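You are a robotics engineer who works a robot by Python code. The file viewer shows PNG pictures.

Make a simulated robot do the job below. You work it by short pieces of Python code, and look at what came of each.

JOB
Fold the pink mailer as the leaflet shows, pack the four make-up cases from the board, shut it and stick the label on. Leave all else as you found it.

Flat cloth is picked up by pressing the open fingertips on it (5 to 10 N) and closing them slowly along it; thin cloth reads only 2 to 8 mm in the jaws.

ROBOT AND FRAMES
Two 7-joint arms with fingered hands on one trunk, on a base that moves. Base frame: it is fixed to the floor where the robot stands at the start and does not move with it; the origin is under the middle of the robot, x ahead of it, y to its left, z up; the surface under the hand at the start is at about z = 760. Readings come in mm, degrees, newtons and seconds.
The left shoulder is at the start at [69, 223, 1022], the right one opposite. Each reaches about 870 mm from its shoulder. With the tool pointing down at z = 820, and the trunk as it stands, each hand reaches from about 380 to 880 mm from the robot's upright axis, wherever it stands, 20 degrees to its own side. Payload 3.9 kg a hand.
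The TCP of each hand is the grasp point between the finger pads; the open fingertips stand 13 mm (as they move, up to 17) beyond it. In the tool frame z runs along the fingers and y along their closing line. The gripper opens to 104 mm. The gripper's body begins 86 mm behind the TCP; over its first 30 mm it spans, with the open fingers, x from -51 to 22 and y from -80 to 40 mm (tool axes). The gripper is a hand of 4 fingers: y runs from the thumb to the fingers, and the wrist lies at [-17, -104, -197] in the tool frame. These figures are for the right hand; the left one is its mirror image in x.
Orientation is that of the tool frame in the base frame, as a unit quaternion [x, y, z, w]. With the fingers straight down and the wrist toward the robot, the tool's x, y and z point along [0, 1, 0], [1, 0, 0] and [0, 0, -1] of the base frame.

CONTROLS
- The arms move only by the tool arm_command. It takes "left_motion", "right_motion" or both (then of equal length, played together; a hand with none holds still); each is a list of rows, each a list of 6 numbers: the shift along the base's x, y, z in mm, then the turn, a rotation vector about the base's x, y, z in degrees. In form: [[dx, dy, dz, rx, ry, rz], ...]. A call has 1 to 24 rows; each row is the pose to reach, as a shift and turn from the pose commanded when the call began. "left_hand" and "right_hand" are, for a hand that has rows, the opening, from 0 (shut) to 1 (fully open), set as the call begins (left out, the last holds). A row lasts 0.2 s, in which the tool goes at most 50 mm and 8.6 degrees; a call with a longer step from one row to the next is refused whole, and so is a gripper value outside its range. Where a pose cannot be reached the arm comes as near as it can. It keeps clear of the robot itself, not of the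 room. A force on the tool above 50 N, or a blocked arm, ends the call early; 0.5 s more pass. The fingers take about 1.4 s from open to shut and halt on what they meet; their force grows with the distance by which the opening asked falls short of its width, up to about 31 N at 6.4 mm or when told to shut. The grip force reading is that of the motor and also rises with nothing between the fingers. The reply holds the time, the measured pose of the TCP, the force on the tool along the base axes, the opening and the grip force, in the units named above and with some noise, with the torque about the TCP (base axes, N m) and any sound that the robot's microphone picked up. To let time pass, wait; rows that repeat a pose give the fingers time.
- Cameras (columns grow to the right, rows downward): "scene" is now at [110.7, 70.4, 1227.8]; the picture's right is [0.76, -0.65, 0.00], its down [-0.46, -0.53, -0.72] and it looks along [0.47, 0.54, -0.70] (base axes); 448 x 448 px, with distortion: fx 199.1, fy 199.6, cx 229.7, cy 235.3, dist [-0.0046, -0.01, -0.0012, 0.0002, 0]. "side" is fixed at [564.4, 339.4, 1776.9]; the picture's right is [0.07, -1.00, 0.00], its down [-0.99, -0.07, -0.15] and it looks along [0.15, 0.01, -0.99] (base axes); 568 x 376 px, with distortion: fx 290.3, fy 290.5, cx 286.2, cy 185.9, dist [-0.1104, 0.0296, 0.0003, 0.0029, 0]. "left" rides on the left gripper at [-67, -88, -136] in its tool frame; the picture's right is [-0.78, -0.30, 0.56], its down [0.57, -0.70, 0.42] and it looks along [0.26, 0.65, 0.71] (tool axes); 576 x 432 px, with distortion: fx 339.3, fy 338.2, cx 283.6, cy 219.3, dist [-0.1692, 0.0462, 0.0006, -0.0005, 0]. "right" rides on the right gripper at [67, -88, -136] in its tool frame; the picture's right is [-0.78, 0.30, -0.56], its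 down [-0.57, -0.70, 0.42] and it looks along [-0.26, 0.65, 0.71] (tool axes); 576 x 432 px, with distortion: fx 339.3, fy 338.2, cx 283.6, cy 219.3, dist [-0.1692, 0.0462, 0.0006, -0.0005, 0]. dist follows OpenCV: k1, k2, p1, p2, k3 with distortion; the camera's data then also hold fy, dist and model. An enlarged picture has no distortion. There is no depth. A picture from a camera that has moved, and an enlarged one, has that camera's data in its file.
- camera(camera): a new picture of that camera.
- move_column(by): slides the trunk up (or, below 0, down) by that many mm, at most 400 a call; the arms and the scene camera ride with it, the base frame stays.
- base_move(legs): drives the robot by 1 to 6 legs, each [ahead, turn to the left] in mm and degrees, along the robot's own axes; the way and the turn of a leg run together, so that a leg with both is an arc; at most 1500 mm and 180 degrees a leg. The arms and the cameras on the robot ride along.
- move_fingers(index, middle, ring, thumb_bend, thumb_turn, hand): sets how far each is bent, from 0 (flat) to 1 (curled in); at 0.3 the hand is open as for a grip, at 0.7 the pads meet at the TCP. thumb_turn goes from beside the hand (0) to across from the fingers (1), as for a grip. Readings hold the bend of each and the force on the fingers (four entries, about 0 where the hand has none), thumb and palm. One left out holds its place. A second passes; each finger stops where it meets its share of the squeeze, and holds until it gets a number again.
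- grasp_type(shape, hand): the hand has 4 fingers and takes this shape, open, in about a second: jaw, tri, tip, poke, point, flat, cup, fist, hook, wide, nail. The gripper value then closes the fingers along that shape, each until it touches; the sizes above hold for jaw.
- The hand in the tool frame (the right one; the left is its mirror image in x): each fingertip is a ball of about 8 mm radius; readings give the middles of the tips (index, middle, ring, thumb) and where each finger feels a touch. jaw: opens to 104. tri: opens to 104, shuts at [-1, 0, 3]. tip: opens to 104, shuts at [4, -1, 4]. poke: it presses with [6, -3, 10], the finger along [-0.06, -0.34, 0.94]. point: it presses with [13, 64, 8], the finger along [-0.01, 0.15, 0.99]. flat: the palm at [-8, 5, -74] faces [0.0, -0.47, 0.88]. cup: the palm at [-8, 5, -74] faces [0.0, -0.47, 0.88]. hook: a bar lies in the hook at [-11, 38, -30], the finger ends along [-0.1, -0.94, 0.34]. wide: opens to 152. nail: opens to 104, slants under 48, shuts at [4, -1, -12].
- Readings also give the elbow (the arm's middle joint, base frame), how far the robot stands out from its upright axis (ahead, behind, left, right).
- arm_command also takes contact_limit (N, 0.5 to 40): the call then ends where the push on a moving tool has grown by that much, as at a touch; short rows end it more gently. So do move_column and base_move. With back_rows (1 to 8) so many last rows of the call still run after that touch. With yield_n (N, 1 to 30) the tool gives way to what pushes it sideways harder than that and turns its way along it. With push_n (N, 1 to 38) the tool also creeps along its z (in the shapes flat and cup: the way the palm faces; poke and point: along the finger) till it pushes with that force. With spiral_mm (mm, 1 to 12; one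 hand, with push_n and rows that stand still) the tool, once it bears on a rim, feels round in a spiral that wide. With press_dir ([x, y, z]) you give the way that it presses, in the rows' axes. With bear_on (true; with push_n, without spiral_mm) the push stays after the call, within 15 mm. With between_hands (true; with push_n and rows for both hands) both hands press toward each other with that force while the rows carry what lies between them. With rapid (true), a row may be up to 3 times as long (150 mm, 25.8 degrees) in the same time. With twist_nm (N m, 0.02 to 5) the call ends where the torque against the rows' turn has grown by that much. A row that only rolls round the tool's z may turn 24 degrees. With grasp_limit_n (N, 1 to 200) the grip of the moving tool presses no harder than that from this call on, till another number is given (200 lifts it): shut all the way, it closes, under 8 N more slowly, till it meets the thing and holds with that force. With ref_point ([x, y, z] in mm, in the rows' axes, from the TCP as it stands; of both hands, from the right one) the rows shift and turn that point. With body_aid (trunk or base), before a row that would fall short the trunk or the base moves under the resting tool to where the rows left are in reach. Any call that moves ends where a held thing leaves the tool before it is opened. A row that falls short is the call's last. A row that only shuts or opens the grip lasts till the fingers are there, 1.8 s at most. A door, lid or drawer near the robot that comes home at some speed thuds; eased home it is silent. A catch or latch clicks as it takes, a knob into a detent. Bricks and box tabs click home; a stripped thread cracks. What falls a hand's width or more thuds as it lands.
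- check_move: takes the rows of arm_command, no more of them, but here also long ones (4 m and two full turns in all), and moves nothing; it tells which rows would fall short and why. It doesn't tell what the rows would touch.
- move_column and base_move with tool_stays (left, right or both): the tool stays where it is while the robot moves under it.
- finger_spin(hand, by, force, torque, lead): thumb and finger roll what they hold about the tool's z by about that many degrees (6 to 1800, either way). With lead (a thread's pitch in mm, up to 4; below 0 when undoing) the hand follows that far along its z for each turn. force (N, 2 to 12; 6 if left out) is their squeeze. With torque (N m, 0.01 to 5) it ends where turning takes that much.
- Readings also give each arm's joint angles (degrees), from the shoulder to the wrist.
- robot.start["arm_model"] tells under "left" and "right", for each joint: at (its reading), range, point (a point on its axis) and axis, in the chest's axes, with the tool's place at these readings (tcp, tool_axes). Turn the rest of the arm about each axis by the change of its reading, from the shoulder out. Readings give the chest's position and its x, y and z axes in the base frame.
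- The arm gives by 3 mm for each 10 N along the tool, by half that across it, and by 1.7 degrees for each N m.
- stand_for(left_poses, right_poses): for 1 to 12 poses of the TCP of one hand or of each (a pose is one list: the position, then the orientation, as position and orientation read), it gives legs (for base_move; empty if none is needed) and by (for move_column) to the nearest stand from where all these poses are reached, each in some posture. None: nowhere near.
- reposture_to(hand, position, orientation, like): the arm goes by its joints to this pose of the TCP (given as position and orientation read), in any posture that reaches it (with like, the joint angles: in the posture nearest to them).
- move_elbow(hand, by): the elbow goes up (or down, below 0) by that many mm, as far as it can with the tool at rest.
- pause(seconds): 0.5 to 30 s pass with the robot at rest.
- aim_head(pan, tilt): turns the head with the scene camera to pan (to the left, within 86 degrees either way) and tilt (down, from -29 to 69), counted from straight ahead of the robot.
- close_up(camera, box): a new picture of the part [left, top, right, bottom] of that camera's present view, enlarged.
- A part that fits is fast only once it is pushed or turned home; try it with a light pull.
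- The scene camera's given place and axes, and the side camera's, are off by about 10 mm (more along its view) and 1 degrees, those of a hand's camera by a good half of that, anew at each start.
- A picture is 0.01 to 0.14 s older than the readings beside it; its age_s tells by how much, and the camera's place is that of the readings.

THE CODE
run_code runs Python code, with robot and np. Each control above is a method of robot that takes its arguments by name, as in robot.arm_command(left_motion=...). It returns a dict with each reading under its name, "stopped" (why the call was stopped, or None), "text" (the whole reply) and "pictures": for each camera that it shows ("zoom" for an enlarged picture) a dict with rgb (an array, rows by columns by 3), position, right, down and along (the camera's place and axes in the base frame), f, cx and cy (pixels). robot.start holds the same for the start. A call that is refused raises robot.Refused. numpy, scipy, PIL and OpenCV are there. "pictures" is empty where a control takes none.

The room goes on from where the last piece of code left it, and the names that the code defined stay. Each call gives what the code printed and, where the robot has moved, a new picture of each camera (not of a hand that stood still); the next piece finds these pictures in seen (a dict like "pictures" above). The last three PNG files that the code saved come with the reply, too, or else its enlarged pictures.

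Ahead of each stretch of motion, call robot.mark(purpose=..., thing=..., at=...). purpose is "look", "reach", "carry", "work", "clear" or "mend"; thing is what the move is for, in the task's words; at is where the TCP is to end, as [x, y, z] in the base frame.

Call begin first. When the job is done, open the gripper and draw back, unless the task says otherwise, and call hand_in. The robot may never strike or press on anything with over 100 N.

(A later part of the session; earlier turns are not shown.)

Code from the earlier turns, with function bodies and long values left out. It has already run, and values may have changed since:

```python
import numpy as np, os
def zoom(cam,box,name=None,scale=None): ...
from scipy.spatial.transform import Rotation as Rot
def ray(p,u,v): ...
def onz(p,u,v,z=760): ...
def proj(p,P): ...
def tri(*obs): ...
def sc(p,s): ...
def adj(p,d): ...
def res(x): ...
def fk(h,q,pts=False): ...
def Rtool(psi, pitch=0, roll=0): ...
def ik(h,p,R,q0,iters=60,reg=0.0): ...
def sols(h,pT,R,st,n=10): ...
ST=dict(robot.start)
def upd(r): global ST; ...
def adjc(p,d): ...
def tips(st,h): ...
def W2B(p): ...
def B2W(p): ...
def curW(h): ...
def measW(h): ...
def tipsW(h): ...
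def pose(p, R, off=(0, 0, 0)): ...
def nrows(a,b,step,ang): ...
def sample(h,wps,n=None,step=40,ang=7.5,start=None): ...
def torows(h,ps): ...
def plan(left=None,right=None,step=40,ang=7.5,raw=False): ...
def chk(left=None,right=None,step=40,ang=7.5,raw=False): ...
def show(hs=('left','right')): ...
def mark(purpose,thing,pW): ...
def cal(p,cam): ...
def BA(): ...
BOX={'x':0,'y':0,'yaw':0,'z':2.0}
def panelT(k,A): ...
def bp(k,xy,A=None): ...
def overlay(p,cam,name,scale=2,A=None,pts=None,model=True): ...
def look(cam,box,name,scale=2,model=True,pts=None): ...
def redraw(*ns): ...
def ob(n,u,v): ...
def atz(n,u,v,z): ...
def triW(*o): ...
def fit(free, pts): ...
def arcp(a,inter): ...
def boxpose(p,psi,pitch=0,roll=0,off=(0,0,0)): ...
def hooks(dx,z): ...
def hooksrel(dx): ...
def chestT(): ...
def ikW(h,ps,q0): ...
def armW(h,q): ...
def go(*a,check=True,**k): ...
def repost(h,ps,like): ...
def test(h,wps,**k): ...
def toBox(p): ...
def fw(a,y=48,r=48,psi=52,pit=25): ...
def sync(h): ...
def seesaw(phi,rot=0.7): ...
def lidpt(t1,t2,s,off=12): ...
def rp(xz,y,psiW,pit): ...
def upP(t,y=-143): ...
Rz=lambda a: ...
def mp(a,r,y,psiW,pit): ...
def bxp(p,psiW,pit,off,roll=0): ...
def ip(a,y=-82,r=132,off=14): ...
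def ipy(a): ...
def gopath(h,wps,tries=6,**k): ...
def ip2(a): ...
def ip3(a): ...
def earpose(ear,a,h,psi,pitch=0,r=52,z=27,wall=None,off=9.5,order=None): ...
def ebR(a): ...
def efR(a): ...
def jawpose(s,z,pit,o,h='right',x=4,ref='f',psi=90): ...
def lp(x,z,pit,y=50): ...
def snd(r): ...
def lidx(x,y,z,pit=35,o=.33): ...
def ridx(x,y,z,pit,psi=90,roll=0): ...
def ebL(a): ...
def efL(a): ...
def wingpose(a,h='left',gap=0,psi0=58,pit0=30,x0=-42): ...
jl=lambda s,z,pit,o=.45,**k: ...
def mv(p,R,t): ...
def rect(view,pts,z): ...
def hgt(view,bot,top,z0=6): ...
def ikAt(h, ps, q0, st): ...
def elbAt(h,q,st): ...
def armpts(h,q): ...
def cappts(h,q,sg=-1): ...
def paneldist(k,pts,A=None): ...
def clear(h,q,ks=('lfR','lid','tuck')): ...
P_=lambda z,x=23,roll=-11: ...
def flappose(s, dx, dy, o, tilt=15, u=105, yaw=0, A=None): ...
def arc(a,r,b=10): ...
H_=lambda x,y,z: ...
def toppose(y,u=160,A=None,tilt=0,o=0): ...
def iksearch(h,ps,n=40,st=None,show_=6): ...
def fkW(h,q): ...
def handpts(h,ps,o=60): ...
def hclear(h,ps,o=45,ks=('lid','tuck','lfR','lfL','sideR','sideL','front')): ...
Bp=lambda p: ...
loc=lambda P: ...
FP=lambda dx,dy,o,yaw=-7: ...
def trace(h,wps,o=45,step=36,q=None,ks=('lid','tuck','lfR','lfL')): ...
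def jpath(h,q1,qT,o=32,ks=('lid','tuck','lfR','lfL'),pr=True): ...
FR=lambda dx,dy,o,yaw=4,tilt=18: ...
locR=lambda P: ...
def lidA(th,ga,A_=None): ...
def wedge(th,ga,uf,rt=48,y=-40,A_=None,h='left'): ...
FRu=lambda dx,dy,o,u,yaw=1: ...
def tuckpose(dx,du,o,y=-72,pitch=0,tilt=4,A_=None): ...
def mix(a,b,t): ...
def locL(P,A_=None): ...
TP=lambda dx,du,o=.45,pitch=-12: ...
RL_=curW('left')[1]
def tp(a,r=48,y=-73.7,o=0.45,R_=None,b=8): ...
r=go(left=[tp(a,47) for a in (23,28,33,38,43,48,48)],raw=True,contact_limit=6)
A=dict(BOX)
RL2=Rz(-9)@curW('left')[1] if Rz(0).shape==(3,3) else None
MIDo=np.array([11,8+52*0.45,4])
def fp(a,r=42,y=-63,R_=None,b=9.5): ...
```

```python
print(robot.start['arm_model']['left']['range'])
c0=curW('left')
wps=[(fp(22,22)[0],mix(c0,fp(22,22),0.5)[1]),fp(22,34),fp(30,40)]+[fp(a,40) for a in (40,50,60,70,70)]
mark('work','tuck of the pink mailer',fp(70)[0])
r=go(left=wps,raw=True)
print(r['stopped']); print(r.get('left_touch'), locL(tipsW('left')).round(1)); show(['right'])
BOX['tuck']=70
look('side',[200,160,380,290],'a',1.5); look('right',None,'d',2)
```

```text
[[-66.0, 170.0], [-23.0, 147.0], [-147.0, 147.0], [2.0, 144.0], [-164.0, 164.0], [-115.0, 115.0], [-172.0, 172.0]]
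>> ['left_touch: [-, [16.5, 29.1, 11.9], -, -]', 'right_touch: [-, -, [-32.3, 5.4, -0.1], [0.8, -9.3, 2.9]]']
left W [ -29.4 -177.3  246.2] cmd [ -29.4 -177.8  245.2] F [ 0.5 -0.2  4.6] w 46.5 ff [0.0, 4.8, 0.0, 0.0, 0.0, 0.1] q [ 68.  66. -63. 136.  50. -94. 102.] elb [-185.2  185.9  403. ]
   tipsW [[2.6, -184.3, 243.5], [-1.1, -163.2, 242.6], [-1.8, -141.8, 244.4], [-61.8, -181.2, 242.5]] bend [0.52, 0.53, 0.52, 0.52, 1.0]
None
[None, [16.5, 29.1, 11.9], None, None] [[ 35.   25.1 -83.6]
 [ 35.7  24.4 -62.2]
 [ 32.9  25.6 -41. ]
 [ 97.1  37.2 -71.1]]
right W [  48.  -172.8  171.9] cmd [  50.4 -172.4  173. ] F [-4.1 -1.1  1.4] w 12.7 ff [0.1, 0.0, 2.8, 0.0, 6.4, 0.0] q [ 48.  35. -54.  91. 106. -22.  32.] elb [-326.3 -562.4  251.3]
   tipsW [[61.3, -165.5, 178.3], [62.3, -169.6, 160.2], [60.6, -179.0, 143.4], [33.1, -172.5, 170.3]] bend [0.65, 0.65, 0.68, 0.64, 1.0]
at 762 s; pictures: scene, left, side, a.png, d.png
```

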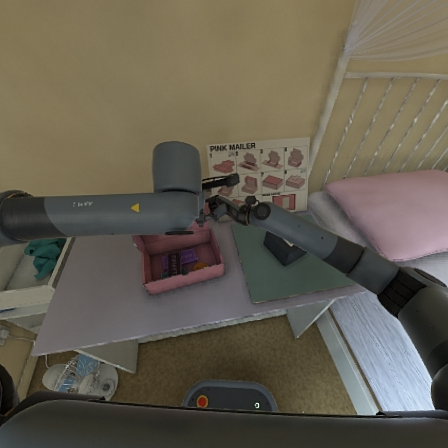

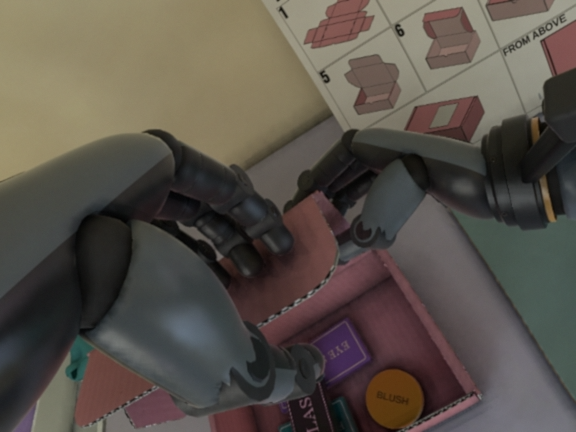

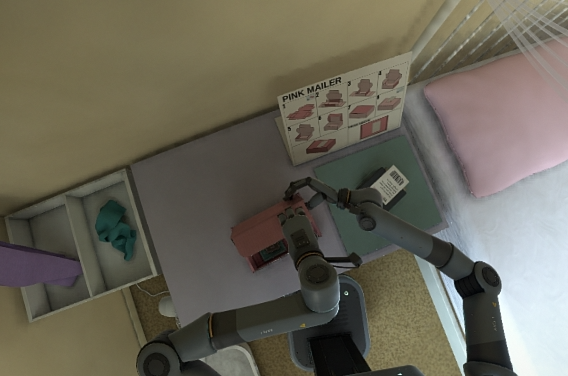

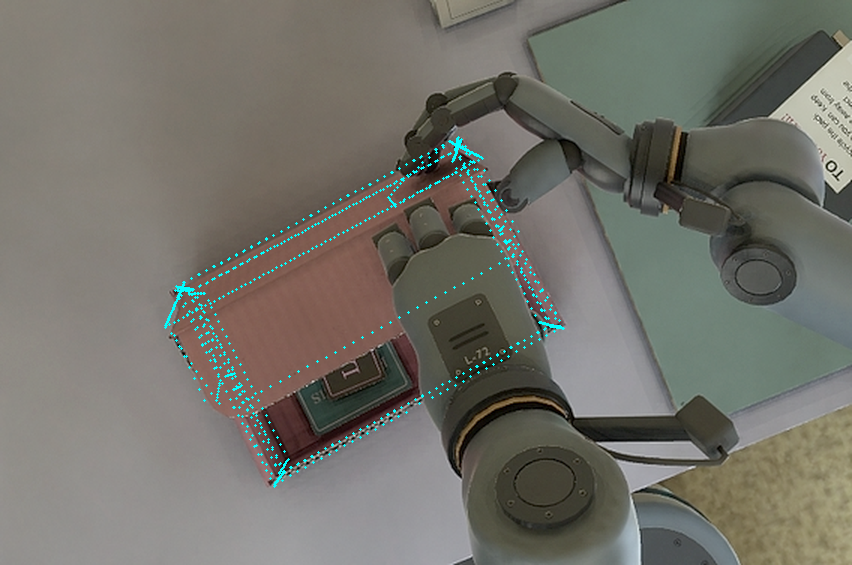

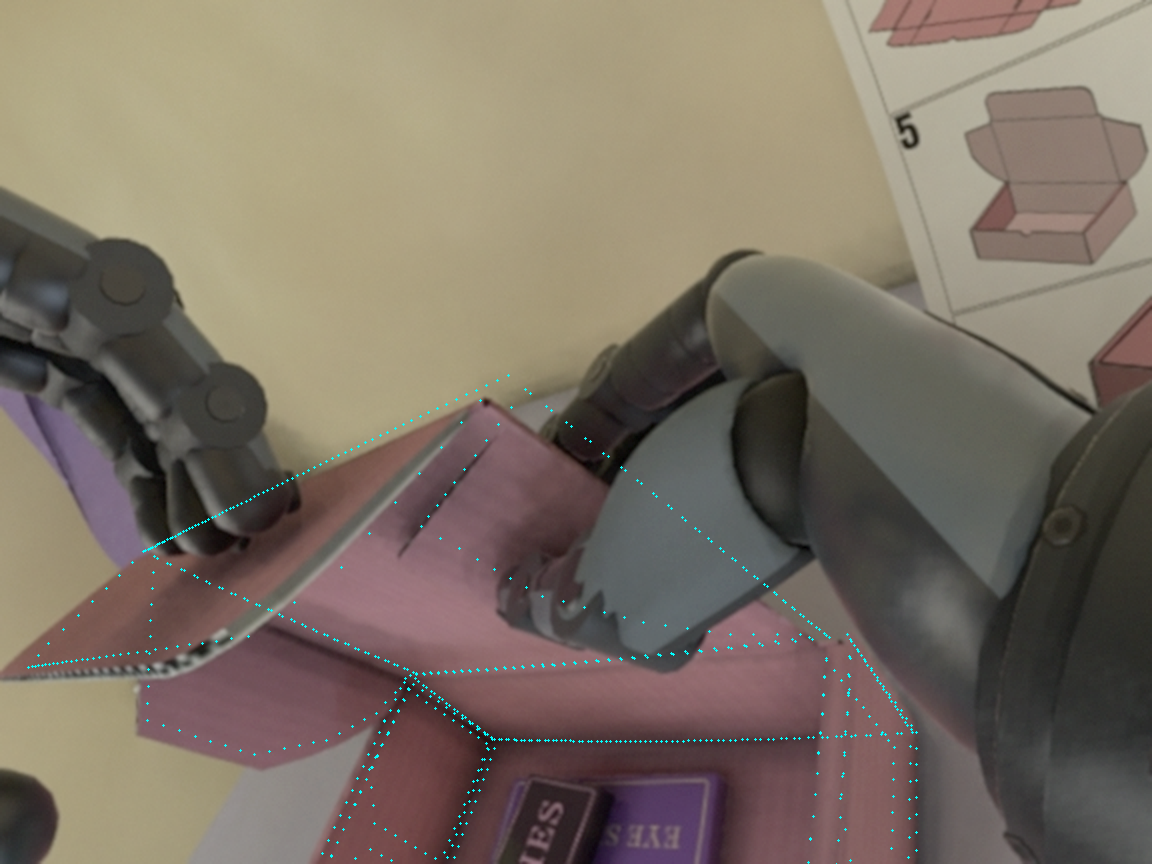

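```python
fit(['lid','tuck'],[('d',485,400,'lid',(308,-113)),('d',137,735,'lfL',(278,176)),('d',262,769,'lfL',(228,176)),('a',238,418,'tuck',(372,96)),('a',170,334,'lid',(308,113)),('d',175,671,'tuck',(372,-96))])
A=dict(BOX); print(locL(tipsW('left')).round(1))
wps=[fp(a,38) for a in (76,84,92,100,106,106)]
mark('work','tuck of the pink mailer',fp(106)[0])
r=go(left=wps,raw=True)
print(r['stopped']); print(r.get('left_touch'), locL(tipsW('left')).round(1)); show(['right'])
BOX['tuck']=105
look('side',[200,160,380,290],'a',1.5); look('right',None,'d',2)
```

```text
{'lid': 16.9, 'tuck': 60.7} res mm [3.1 4.7 2.5 0.9 2.5 3.5]
[[ 25.6  26.7 -83.6]
 [ 26.3  26.  -62.2]
 [ 23.5  27.1 -41. ]
 [ 87.   42.  -71.1]]
>> ['left_touch: [[-5.6, 33.5, 13.4], [16.1, 29.3, 13.0], -, -]', 'right_touch: [-, -, [-31.7, 11.1, 0.9], [0.3, -9.4, 3.4]]']
left W [ -35.7 -179.5  218.1] cmd [ -36.4 -178.8  217. ] F [0.4 0.2 6.3] w 46.2 ff [0.8, 4.7, 0.1, 0.0, 0.0, 0.1] q [ 65.  65. -66. 137.  46. -94. 104.] elb [-184.4  188.5  389.7]
   tipsW [[-3.7, -186.5, 215.5], [-7.3, -165.4, 214.7], [-8.0, -144.1, 216.6], [-68.1, -183.3, 214.3]] bend [0.52, 0.53, 0.52, 0.52, 1.0]
None
[[-5.6, 33.5, 13.4], [16.1, 29.3, 13.0], None, None] [[ 39.1   1.3 -84.9]
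 [ 39.8   0.7 -63.5]
 [ 36.9   1.9 -42.3]
 [100.5  16.4 -72.3]]
right W [  49.1 -172.3  169.7] cmd [  50.4 -172.4  173. ] F [ 0.6 -0.6 -5.6] w 10.2 ff [0.0, 0.0, 5.7, 0.0, 7.3, 0.0] q [ 48.  34. -54.  90. 106. -21.  31.] elb [-327.9 -562.8  251. ]
   tipsW [[62.4, -165.0, 176.2], [63.4, -169.2, 158.1], [66.1, -177.5, 139.8], [34.2, -171.9, 168.0]] bend [0.65, 0.65, 0.64, 0.66, 1.0]
at 764 s; pictures: scene, left, side, a.png, d.png
```

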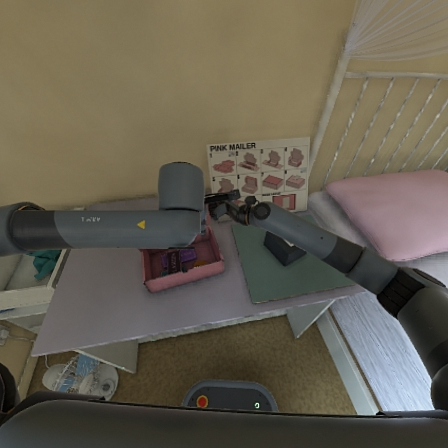

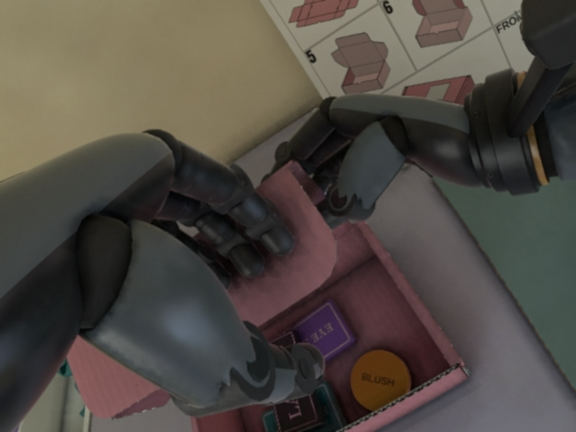

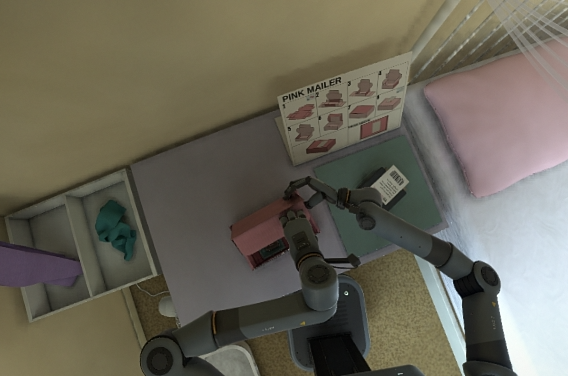

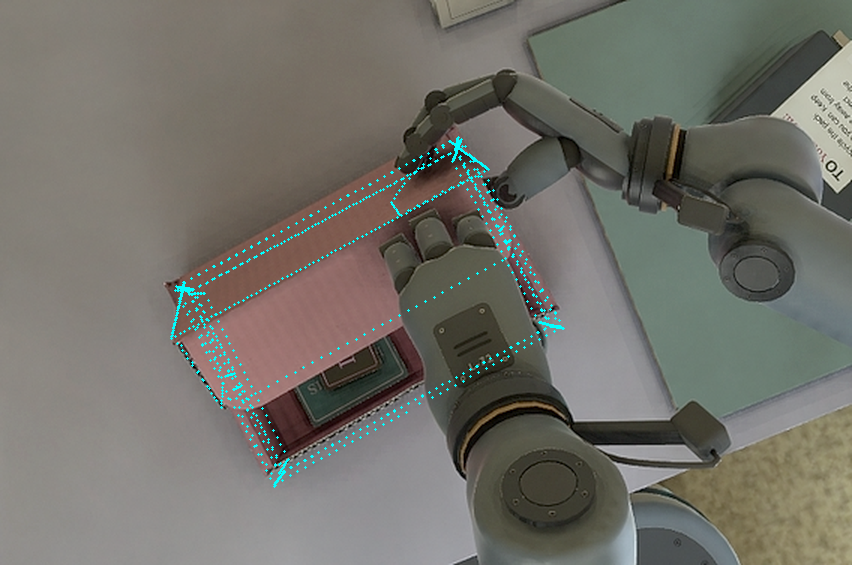

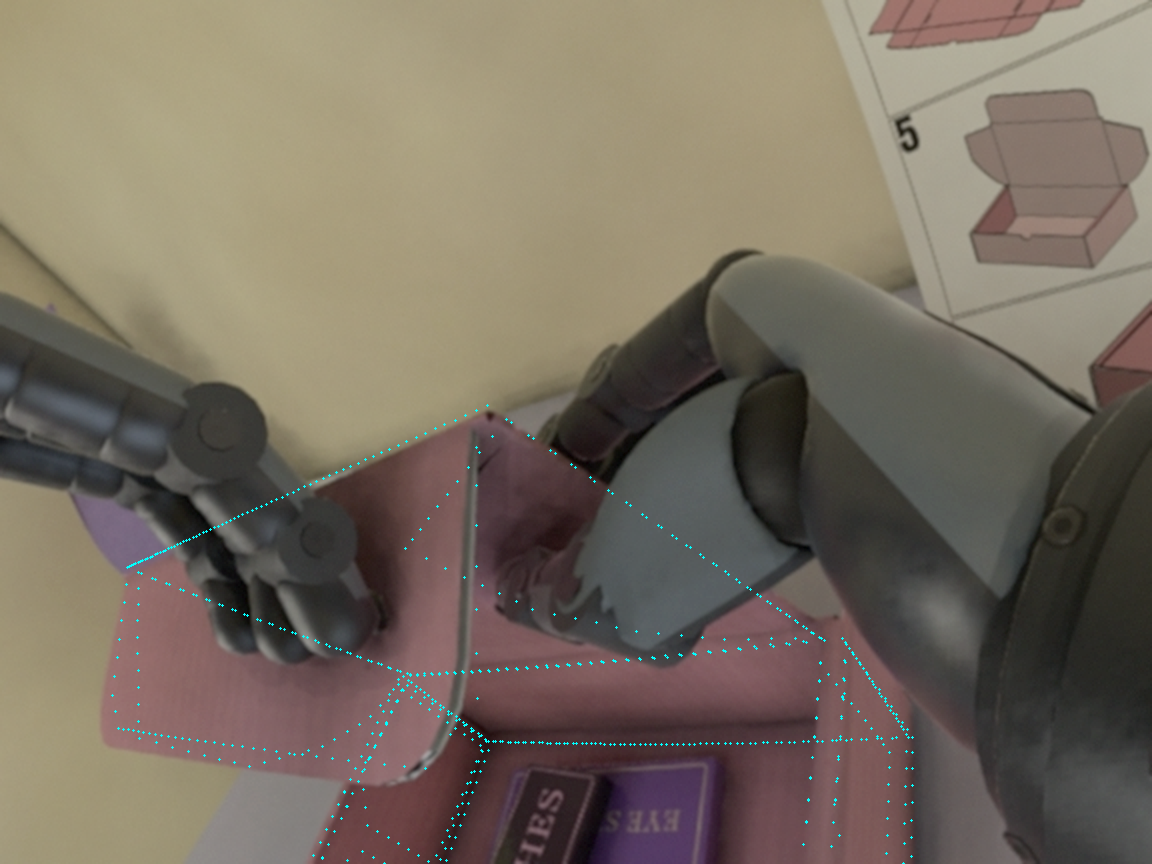

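```python
fit(['x','y','yaw','lid','tuck'],[('d',490,413,'lid',(308,-113)),('d',106,744,'tuck',(372,96)),('d',392,783,'tuck',(372,-96)),('a',176,340,'lid',(308,113)),('a',269,470,'front',(-152,122)),('a',557,308,'front',(-152,-122)),('a',168,285,'back',(153,122)),('a',243,410,'tuck',(372,96))])
A=dict(BOX); print(locL(tipsW('left')).round(1)); print(locL(tipsW('right')).round(1))
look('left',None,'c',2); look('right',None,'d',2)
for th in (60,63,66,69,72,75):
    print(th,[toBox(bp('tuck',(372,0),lidA(th,g))).round(1)[[0,2]].tolist() for g in (95,100,104,108)], toBox(bp('lfR',(228,-176),dict(lidA(th,100),lfR=100))).round())
print(toBox(bp('front',(-152,50))))
```

```text
{'x': -11.5, 'y': -101.6, 'yaw': 9.6, 'lid': 21.4, 'tuck': 94.0} res mm [1.6 2.4 2.9 2.7 3.1 1.7 4.  2.3]
[[ 37.9   7.8 -85.1]
 [ 38.2   7.1 -63.6]
 [ 34.9   8.  -42.5]
 [ 97.7  27.6 -71.1]]
[[-13.8 -52.1 -74.8]
 [ -8.1 -69.3 -79.1]
 [ -3.3 -86.9 -87.8]
 [ 16.2 -50.1 -77. ]]
60 [[-77.4, 94.5], [-72.2, 92.3], [-67.9, 90.9], [-63.6, 89.9]] [ -12. -102.   59.]
63 [[-78.1, 86.0], [-72.9, 84.2], [-68.5, 83.0], [-64.2, 82.2]] [ -11. -102.   54.]
66 [[-78.5, 77.6], [-73.1, 76.0], [-68.7, 75.1], [-64.3, 74.4]] [ -10. -102.   49.]
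69 [[-78.3, 69.1], [-72.9, 67.8], [-68.5, 67.1], [-64.1, 66.7]] [  -8. -102.   44.]
72 [[-77.8, 60.7], [-72.3, 59.7], [-67.9, 59.2], [-63.4, 59.0]] [  -6. -102.   39.]
75 [[-76.8, 52.3], [-71.3, 51.6], [-66.8, 51.3], [-62.3, 51.4]] [  -4. -102.   35.]
[-79.3  50.   73.5]
at 764 s; pictures: c.png, d.png
```

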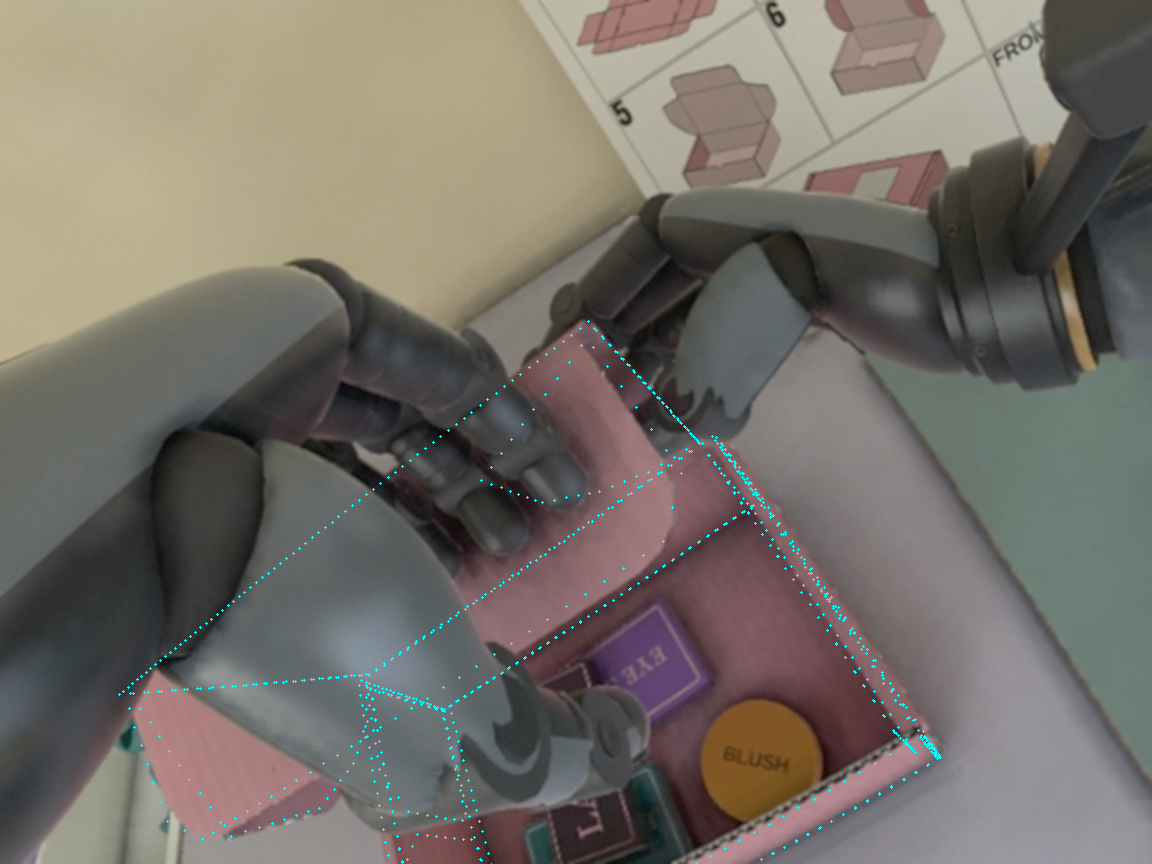

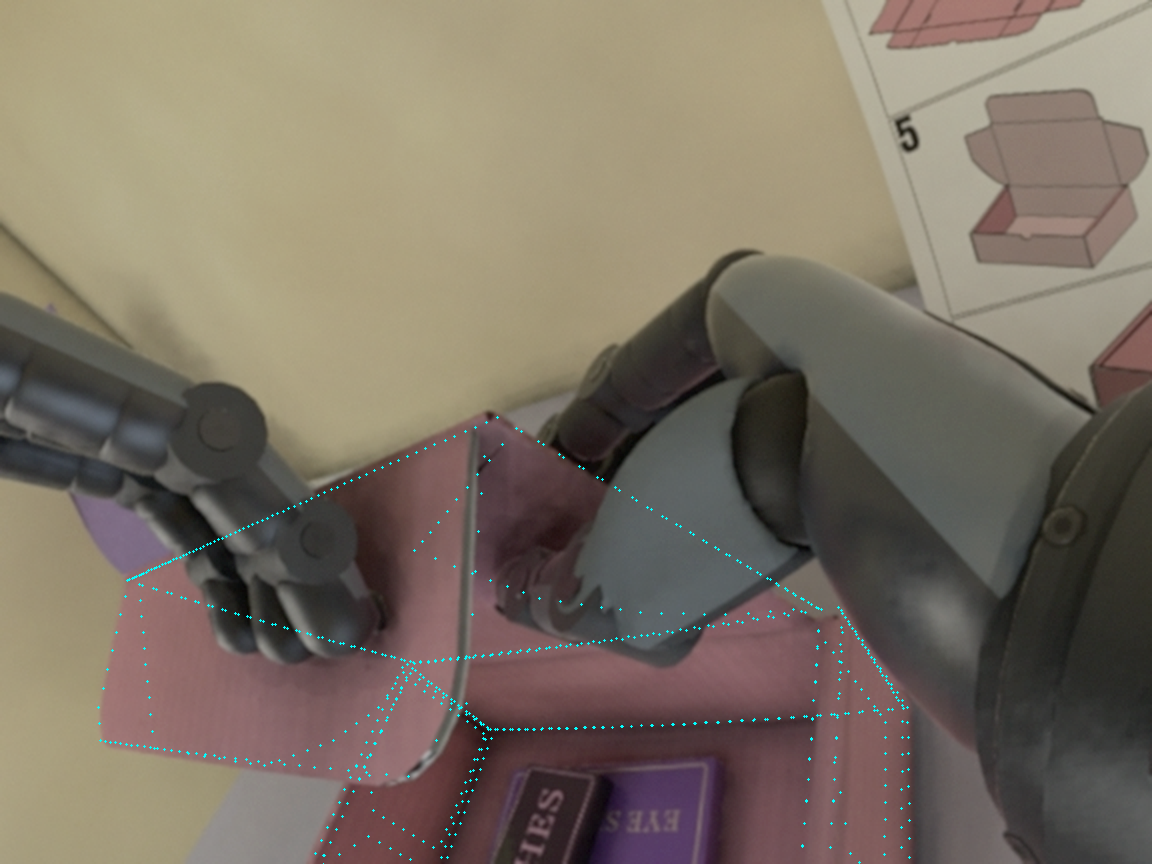

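```python
c,Rc=chestT(); print(B2W(c))
for uf in (80,100,114):
  for y in (-10,-35):
    q=np.array(ST['left_joint angles']); out=[]
    for th in (20,35,50,62,71):
        w,D=wedge(th,104,uf,38,y); q,e=ikW('left',w,q); out.append((th,round(e,1),q.round().astype(int).tolist()))
    print(uf,y,round(D),out)
```

```text
[-555.9 -172.5  392.8]
80 -10 89 [(20, np.float64(0.0), [66, 64, -59, 103, 87, -92, 74]), (35, np.float64(0.0), [62, 71, -63, 122, 71, -85, 87]), (50, np.float64(0.0), [58, 73, -70, 134, 47, -85, 100]), (62, np.float64(0.0), [54, 70, -78, 137, 25, -88, 108]), (71, np.float64(0.1), [51, 67, -85, 136, 8, -92, 113])]
80 -35 89 [(20, np.float64(0.0), [68, 60, -60, 101, 86, -93, 75]), (35, np.float64(0.0), [65, 66, -64, 119, 70, -87, 88]), (50, np.float64(0.0), [61, 68, -72, 131, 47, -87, 101]), (62, np.float64(0.0), [58, 65, -80, 134, 26, -90, 110]), (71, np.float64(0.1), [56, 62, -87, 134, 11, -94, 115])]
100 -10 73 [(20, np.float64(0.0), [65, 68, -59, 112, 80, -90, 79]), (35, np.float64(0.0), [61, 73, -64, 129, 61, -86, 93]), (50, np.float64(0.0), [57, 73, -73, 138, 35, -88, 105]), (62, np.float64(0.0), [53, 68, -83, 139, 11, -94, 112]), (71, np.float64(0.1), [50, 64, -91, 136, -5, -99, 117])]
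100 -35 73 [(20, np.float64(0.0), [67, 64, -60, 109, 79, -91, 81]), (35, np.float64(0.0), [64, 68, -65, 126, 61, -88, 94]), (50, np.float64(0.0), [60, 67, -75, 135, 36, -91, 106]), (62, np.float64(0.0), [57, 63, -85, 136, 14, -96, 114]), (71, np.float64(0.1), [55, 59, -93, 133, -1, -101, 118])]
114 -10 63 [(20, np.float64(0.0), [64, 71, -60, 120, 72, -88, 84]), (35, np.float64(0.0), [60, 74, -66, 135, 50, -87, 98]), (50, np.float64(0.0), [55, 71, -77, 141, 22, -93, 109]), (62, np.float64(0.0), [51, 66, -88, 139, -2, -100, 115]), (71, np.float64(0.1), [49, 61, -96, 134, -16, -104, 119])]
114 -35 63 [(20, np.float64(0.0), [66, 66, -61, 117, 71, -90, 86]), (35, np.float64(0.0), [63, 69, -68, 132, 50, -89, 99]), (50, np.float64(0.0), [59, 66, -79, 138, 23, -95, 110]), (62, np.float64(0.0), [56, 61, -90, 136, 2, -102, 116]), (71, np.float64(0.1), [54, 56, -98, 131, -12, -107, 120])]
at 764 s; pictures: none, as the robot has not moved
```

```python
th0=A['lid']-2; YW=-30
wW,D=wedge(th0,104,95,40,YW); print(D)
oW=0.66
c0=curW('left')
def tq(dx,du,y,t,o=oW):
    R,tt=panelT('lid',A)
    return pose(R@np.array([308+du,y,dx])+tt,mix(c0,wW,t)[1],(0,-9-51*o,3))
wps=[tq(101,45,-71,0.0),tq(95,62,-64,0.12),tq(75,68,-52,0.35),tq(52,62,-40,0.58),tq(34,50,-32,0.8),tq(*arc(52,42,14),YW,1.0)]
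A1=dict(A,tuck=55)
for w in wps:
    T=np.array([w[0]+w[1]@np.array(v) for v in ([-10,8+52*oW,3.5],[11,8+52*oW,4],[33,8+52*oW,0],[0,-9-51*oW,2])])
    print(locL(T,A).round().tolist())
print(np.degrees(Rot.from_matrix(wW[1]@c0[1].T).magnitude()))
print(test('left',wps))
```

```text
77.38489397841455
[[21.0, 19.0, -86.0], [20.0, 17.0, -65.0], [18.0, 19.0, -43.0], [101.0, 46.0, -71.0]]
[[17.0, 31.0, -79.0], [16.0, 29.0, -58.0], [14.0, 31.0, -35.0], [95.0, 63.0, -64.0]]
[[1.0, 27.0, -66.0], [1.0, 25.0, -45.0], [-1.0, 28.0, -23.0], [75.0, 69.0, -52.0]]
[[-16.0, 12.0, -52.0], [-16.0, 11.0, -32.0], [-19.0, 13.0, -9.0], [51.0, 63.0, -40.0]]
[[-28.0, -8.0, -43.0], [-28.0, -9.0, -22.0], [-30.0, -6.0, -0.0], [33.0, 51.0, -32.0]]
[[-31.0, -28.0, -40.0], [-30.0, -28.0, -19.0], [-33.0, -25.0, 3.0], [24.0, 38.0, -30.0]]
31.348962228927473
every row is in reach
at 764 s; pictures: scene, side
```

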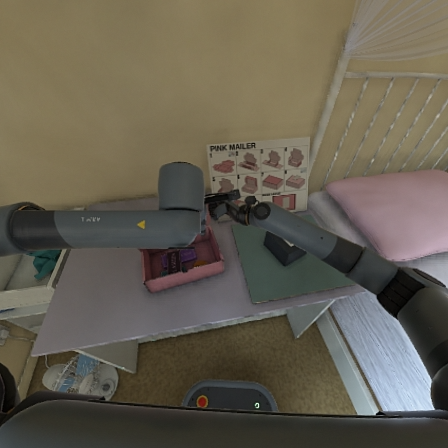

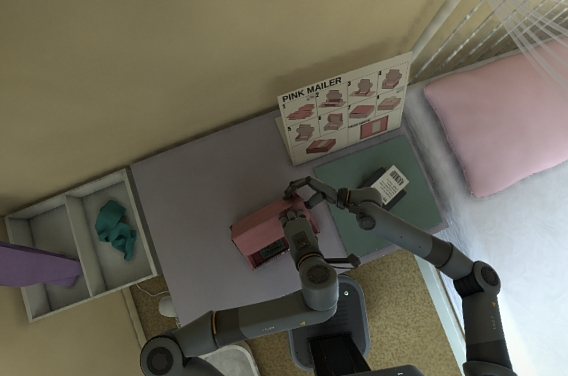

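```python
mark('reach','lid and tuck of the pink mailer',wps[-1][0])
w2=[tq(101,42,-71,0.0,0.5)]+wps[1:-1]+[tq(*arc(48,43,14),YW,1.0)]
r=gopath('left',w2,left_hand=oW,step=20)
print(r['stopped'],r.get('left_touch'), locL(tipsW('left')).round(1)); show(['right'])
BOX['tuck']=55
look('side',[200,160,380,290],'a',1.5); look('right',None,'d',2)
```

```text
FELL SHORT left [ -1.9   7.5 -13.6]
>> ['left_touch: [-, [15.8, 22.9, 7.1], -, [0.7, -46.4, 1.1]]', 'right_touch: [[6.7, 7.3, 4.8], [-12.1, 9.3, 4.6], [-30.9, 10.9, 0.8], [1.0, -6.0, 3.8]]']
left W [  27.9 -132.8  245.2] cmd [  27.9 -132.8  245.2] F [ -4.3 -10.   29.4] w 69.2 ff [0.0, 23.0, 0.1, 0.0, 10.1, 0.0] q [ 70.  63. -56. 105.  84. -96.  77.] elb [-170.4  170.3  410.1]
   tipsW [[64.0, -138.4, 221.0], [48.2, -118.6, 233.5], [59.3, -94.8, 224.4], [-18.0, -140.1, 268.6]] bend [0.43, 0.59, 0.44, 0.4, 0.98]
None [None, [15.8, 22.9, 7.1], None, [0.7, -46.4, 1.1]] [[-34.5 -11.8 -48.9]
 [-27.    4.  -26.7]
 [-38.   -9.5  -5.1]
 [ 26.3  60.  -36.9]]
right W [  47.  -174.3  172.6] cmd [  50.4 -172.4  173. ] F [ 4.3 -0.1  0.7] w 11.2 ff [0.4, 1.5, 3.7, 0.0, 1.4, 0.0] q [ 48.  34. -54.  90. 106. -21.  32.] elb [-327.2 -562.9  252.1]
   tipsW [[60.3, -167.1, 179.2], [62.3, -171.7, 161.6], [64.2, -179.6, 142.8], [32.8, -173.1, 172.4]] bend [0.65, 0.64, 0.64, 0.66, 1.0]
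at 766 s; pictures: scene, right, left, side, a.png, d.png
```

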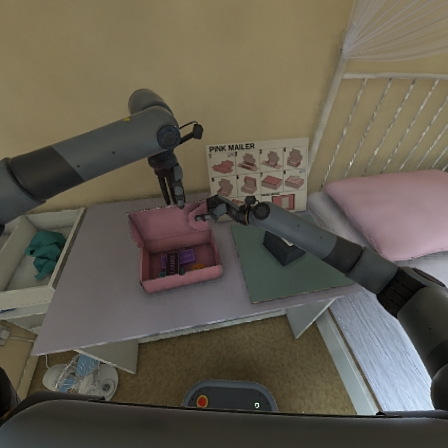

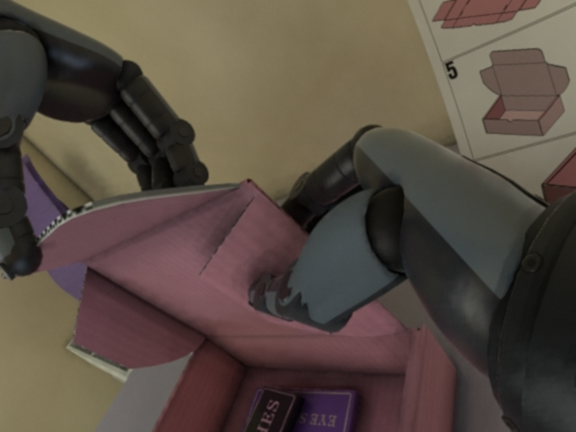

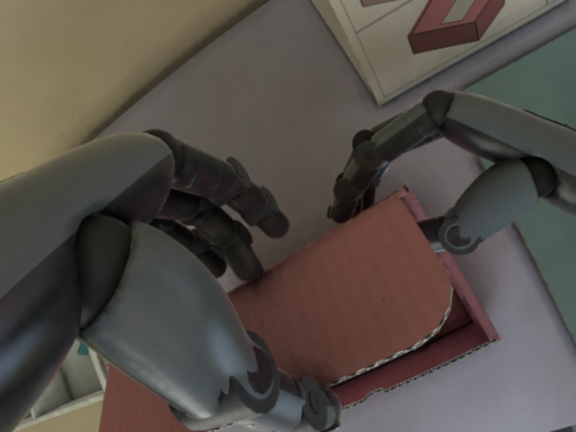

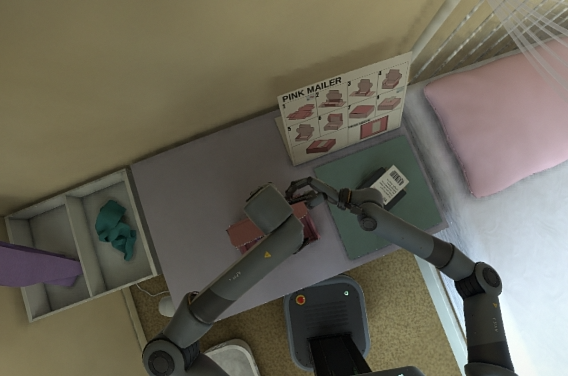

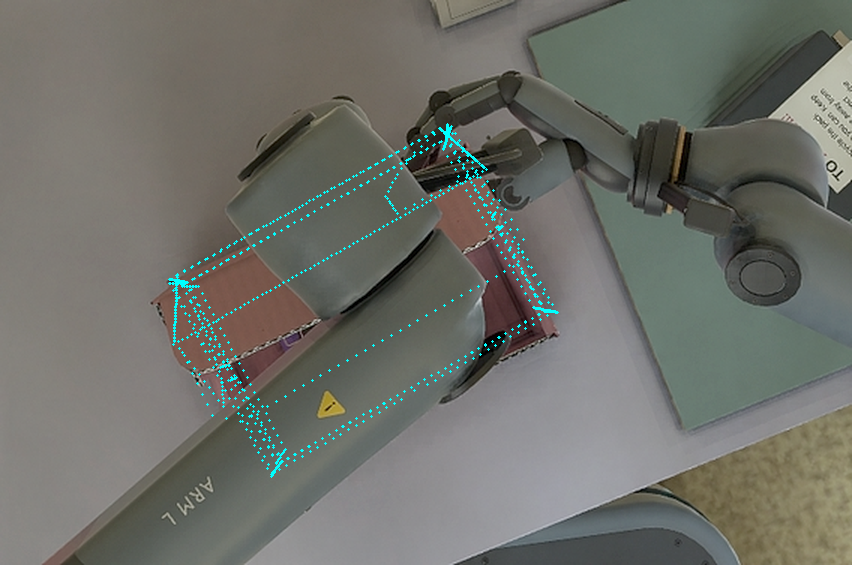

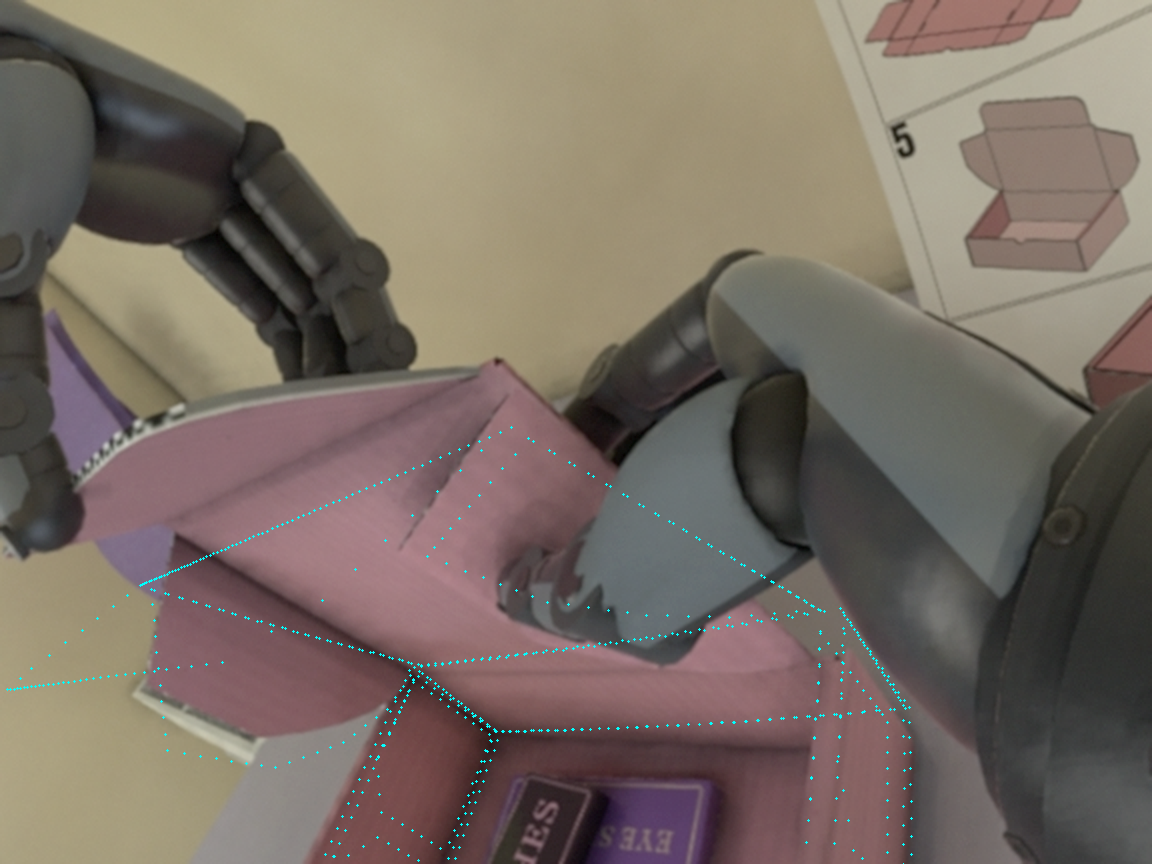

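```python
look('scene',[100,160,260,320],'b',2,False); look('left',None,'c',2,False)
fit(['x','y','yaw','lid','tuck'],[('d',498,360,'lid',(308,-113)),('d',147,680,'lfL',(278,176)),('d',258,736,'lfL',(228,176)),('a',555,333,'front',(-152,-122)),('a',152,302,'lid',(308,113)),('a',205,372,'tuck',(372,96)),('d',185,410,'tuck',(372,-96))])
print(locL(tipsW('left')).round(1)); print(locL(tipsW('right')).round(1))
look('scene',[100,160,260,320],'b',2); look('left',None,'c',2)
```

```text
{'x': -21.0, 'y': -99.9, 'yaw': 6.6, 'lid': 9.4, 'tuck': 46.8} res mm [3.7 3.8 2.7 2.  1.5 2.6 2. ]
[[-15.8  -9.3 -48. ]
 [ -4.    4.8 -26.5]
 [-16.5  -6.   -4.1]
 [ 59.1  48.4 -40.3]]
[[ -3.4 -49.9 -76.1]
 [ -2.6 -67.5 -80.9]
 [ -1.1 -86.3 -88.9]
 [ 25.2 -52.9 -78.9]]
at 766 s; pictures: b.png, c.png
```

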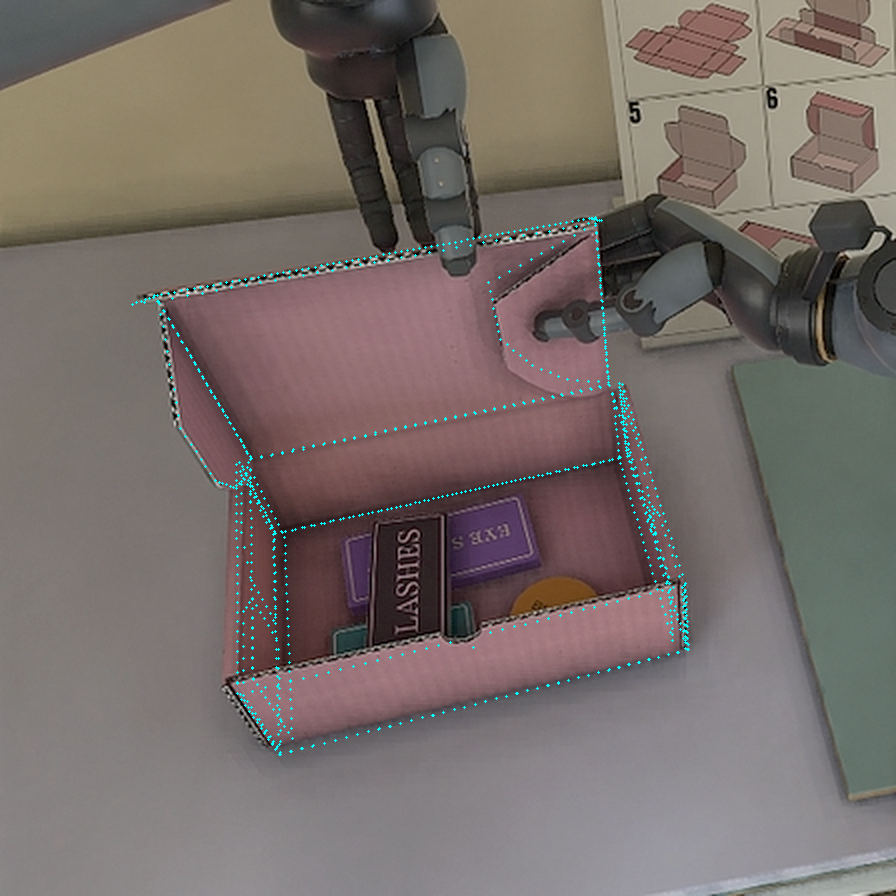

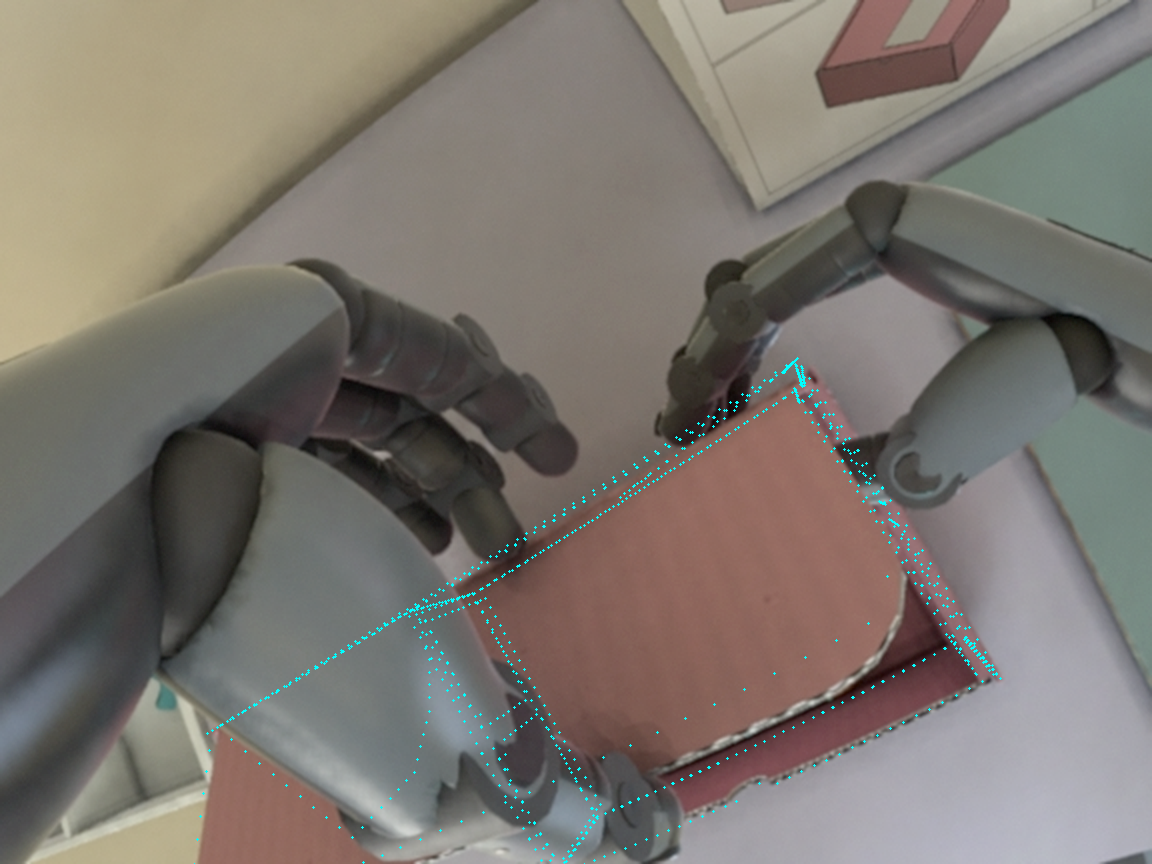

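```python
BOX['lid']=10.5; A=dict(BOX)
c0=curW('left'); th0=A['lid']-2
wW,D=wedge(17,104,95,40,YW)
def tq(dx,du,y,t,o=oW):
    R,tt=panelT('lid',A)
    return pose(R@np.array([308+du,y,dx])+tt,mix(c0,wW,t)[1],(0,-9-51*o,3))
print(locL(c0[0]+c0[1]@np.array([0,-9-51*oW,3])))
wps=[tq(59,60,-40,0),tq(54,70,-38,0.2),tq(36,68,-34,0.6),tq(19,52,YW,1)]
mark('mend','lid and tuck of the pink mailer',wps[-1][0])
r=gopath('left',wps,step=14)
print(r['stopped'],r.get('left_touch'), locL(tipsW('left')).round(1)); show(['right'])
look('scene',[100,160,260,320],'b',2); look('left',None,'c',2); look('right',None,'d',2)
```

```text
[ 48.3  43.2 -39.9]
FELL SHORT left [ 1.6 -7.4 17.1]
>> ['left_touch: [-, -, -, [-2.8, -33.8, -45.2]]', 'right_touch: [[7.3, 7.7, 5.2], [-11.5, 7.5, 4.6], [-30.2, 7.2, 0.6], [0.5, -8.3, 5.8]]']
left W [  54.9 -114.1  239.1] cmd [  54.9 -114.1  239.1] F [-1.  -0.6  0.7] w 49.9 ff [0.1, 0.1, 0.0, 0.0, 0.8, 0.0] q [ 72.  60. -56.  96.  86. -98.  69.] elb [-163.6  157.6  404.8]
   tipsW [[79.5, -120.1, 219.2], [79.9, -100.5, 217.6], [78.0, -78.9, 220.5], [25.0, -118.3, 256.0]] bend [0.52, 0.51, 0.5, 0.51, 1.0]
None [None, None, None, [-2.8, -33.8, -45.2]] [[-35.6 -14.  -31.6]
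 [-37.9 -15.9 -12.2]
 [-38.9 -13.1   9.5]
 [ 12.3  30.4 -23.6]]
right W [  49.9 -172.8  171.2] cmd [  50.4 -172.4  173. ] F [ 0.6 -0.1  2.3] w 10.0 ff [1.2, 0.8, 1.2, 0.0, 1.5, 0.0] q [ 48.  34. -54.  90. 106. -21.  32.] elb [-328.2 -563.5  252. ]
   tipsW [[63.7, -164.7, 177.6], [64.4, -170.4, 159.7], [64.2, -178.8, 141.3], [35.3, -172.8, 170.6]] bend [0.64, 0.64, 0.66, 0.66, 1.0]
at 768 s; pictures: scene, left, side, b.png, c.png, d.png
```

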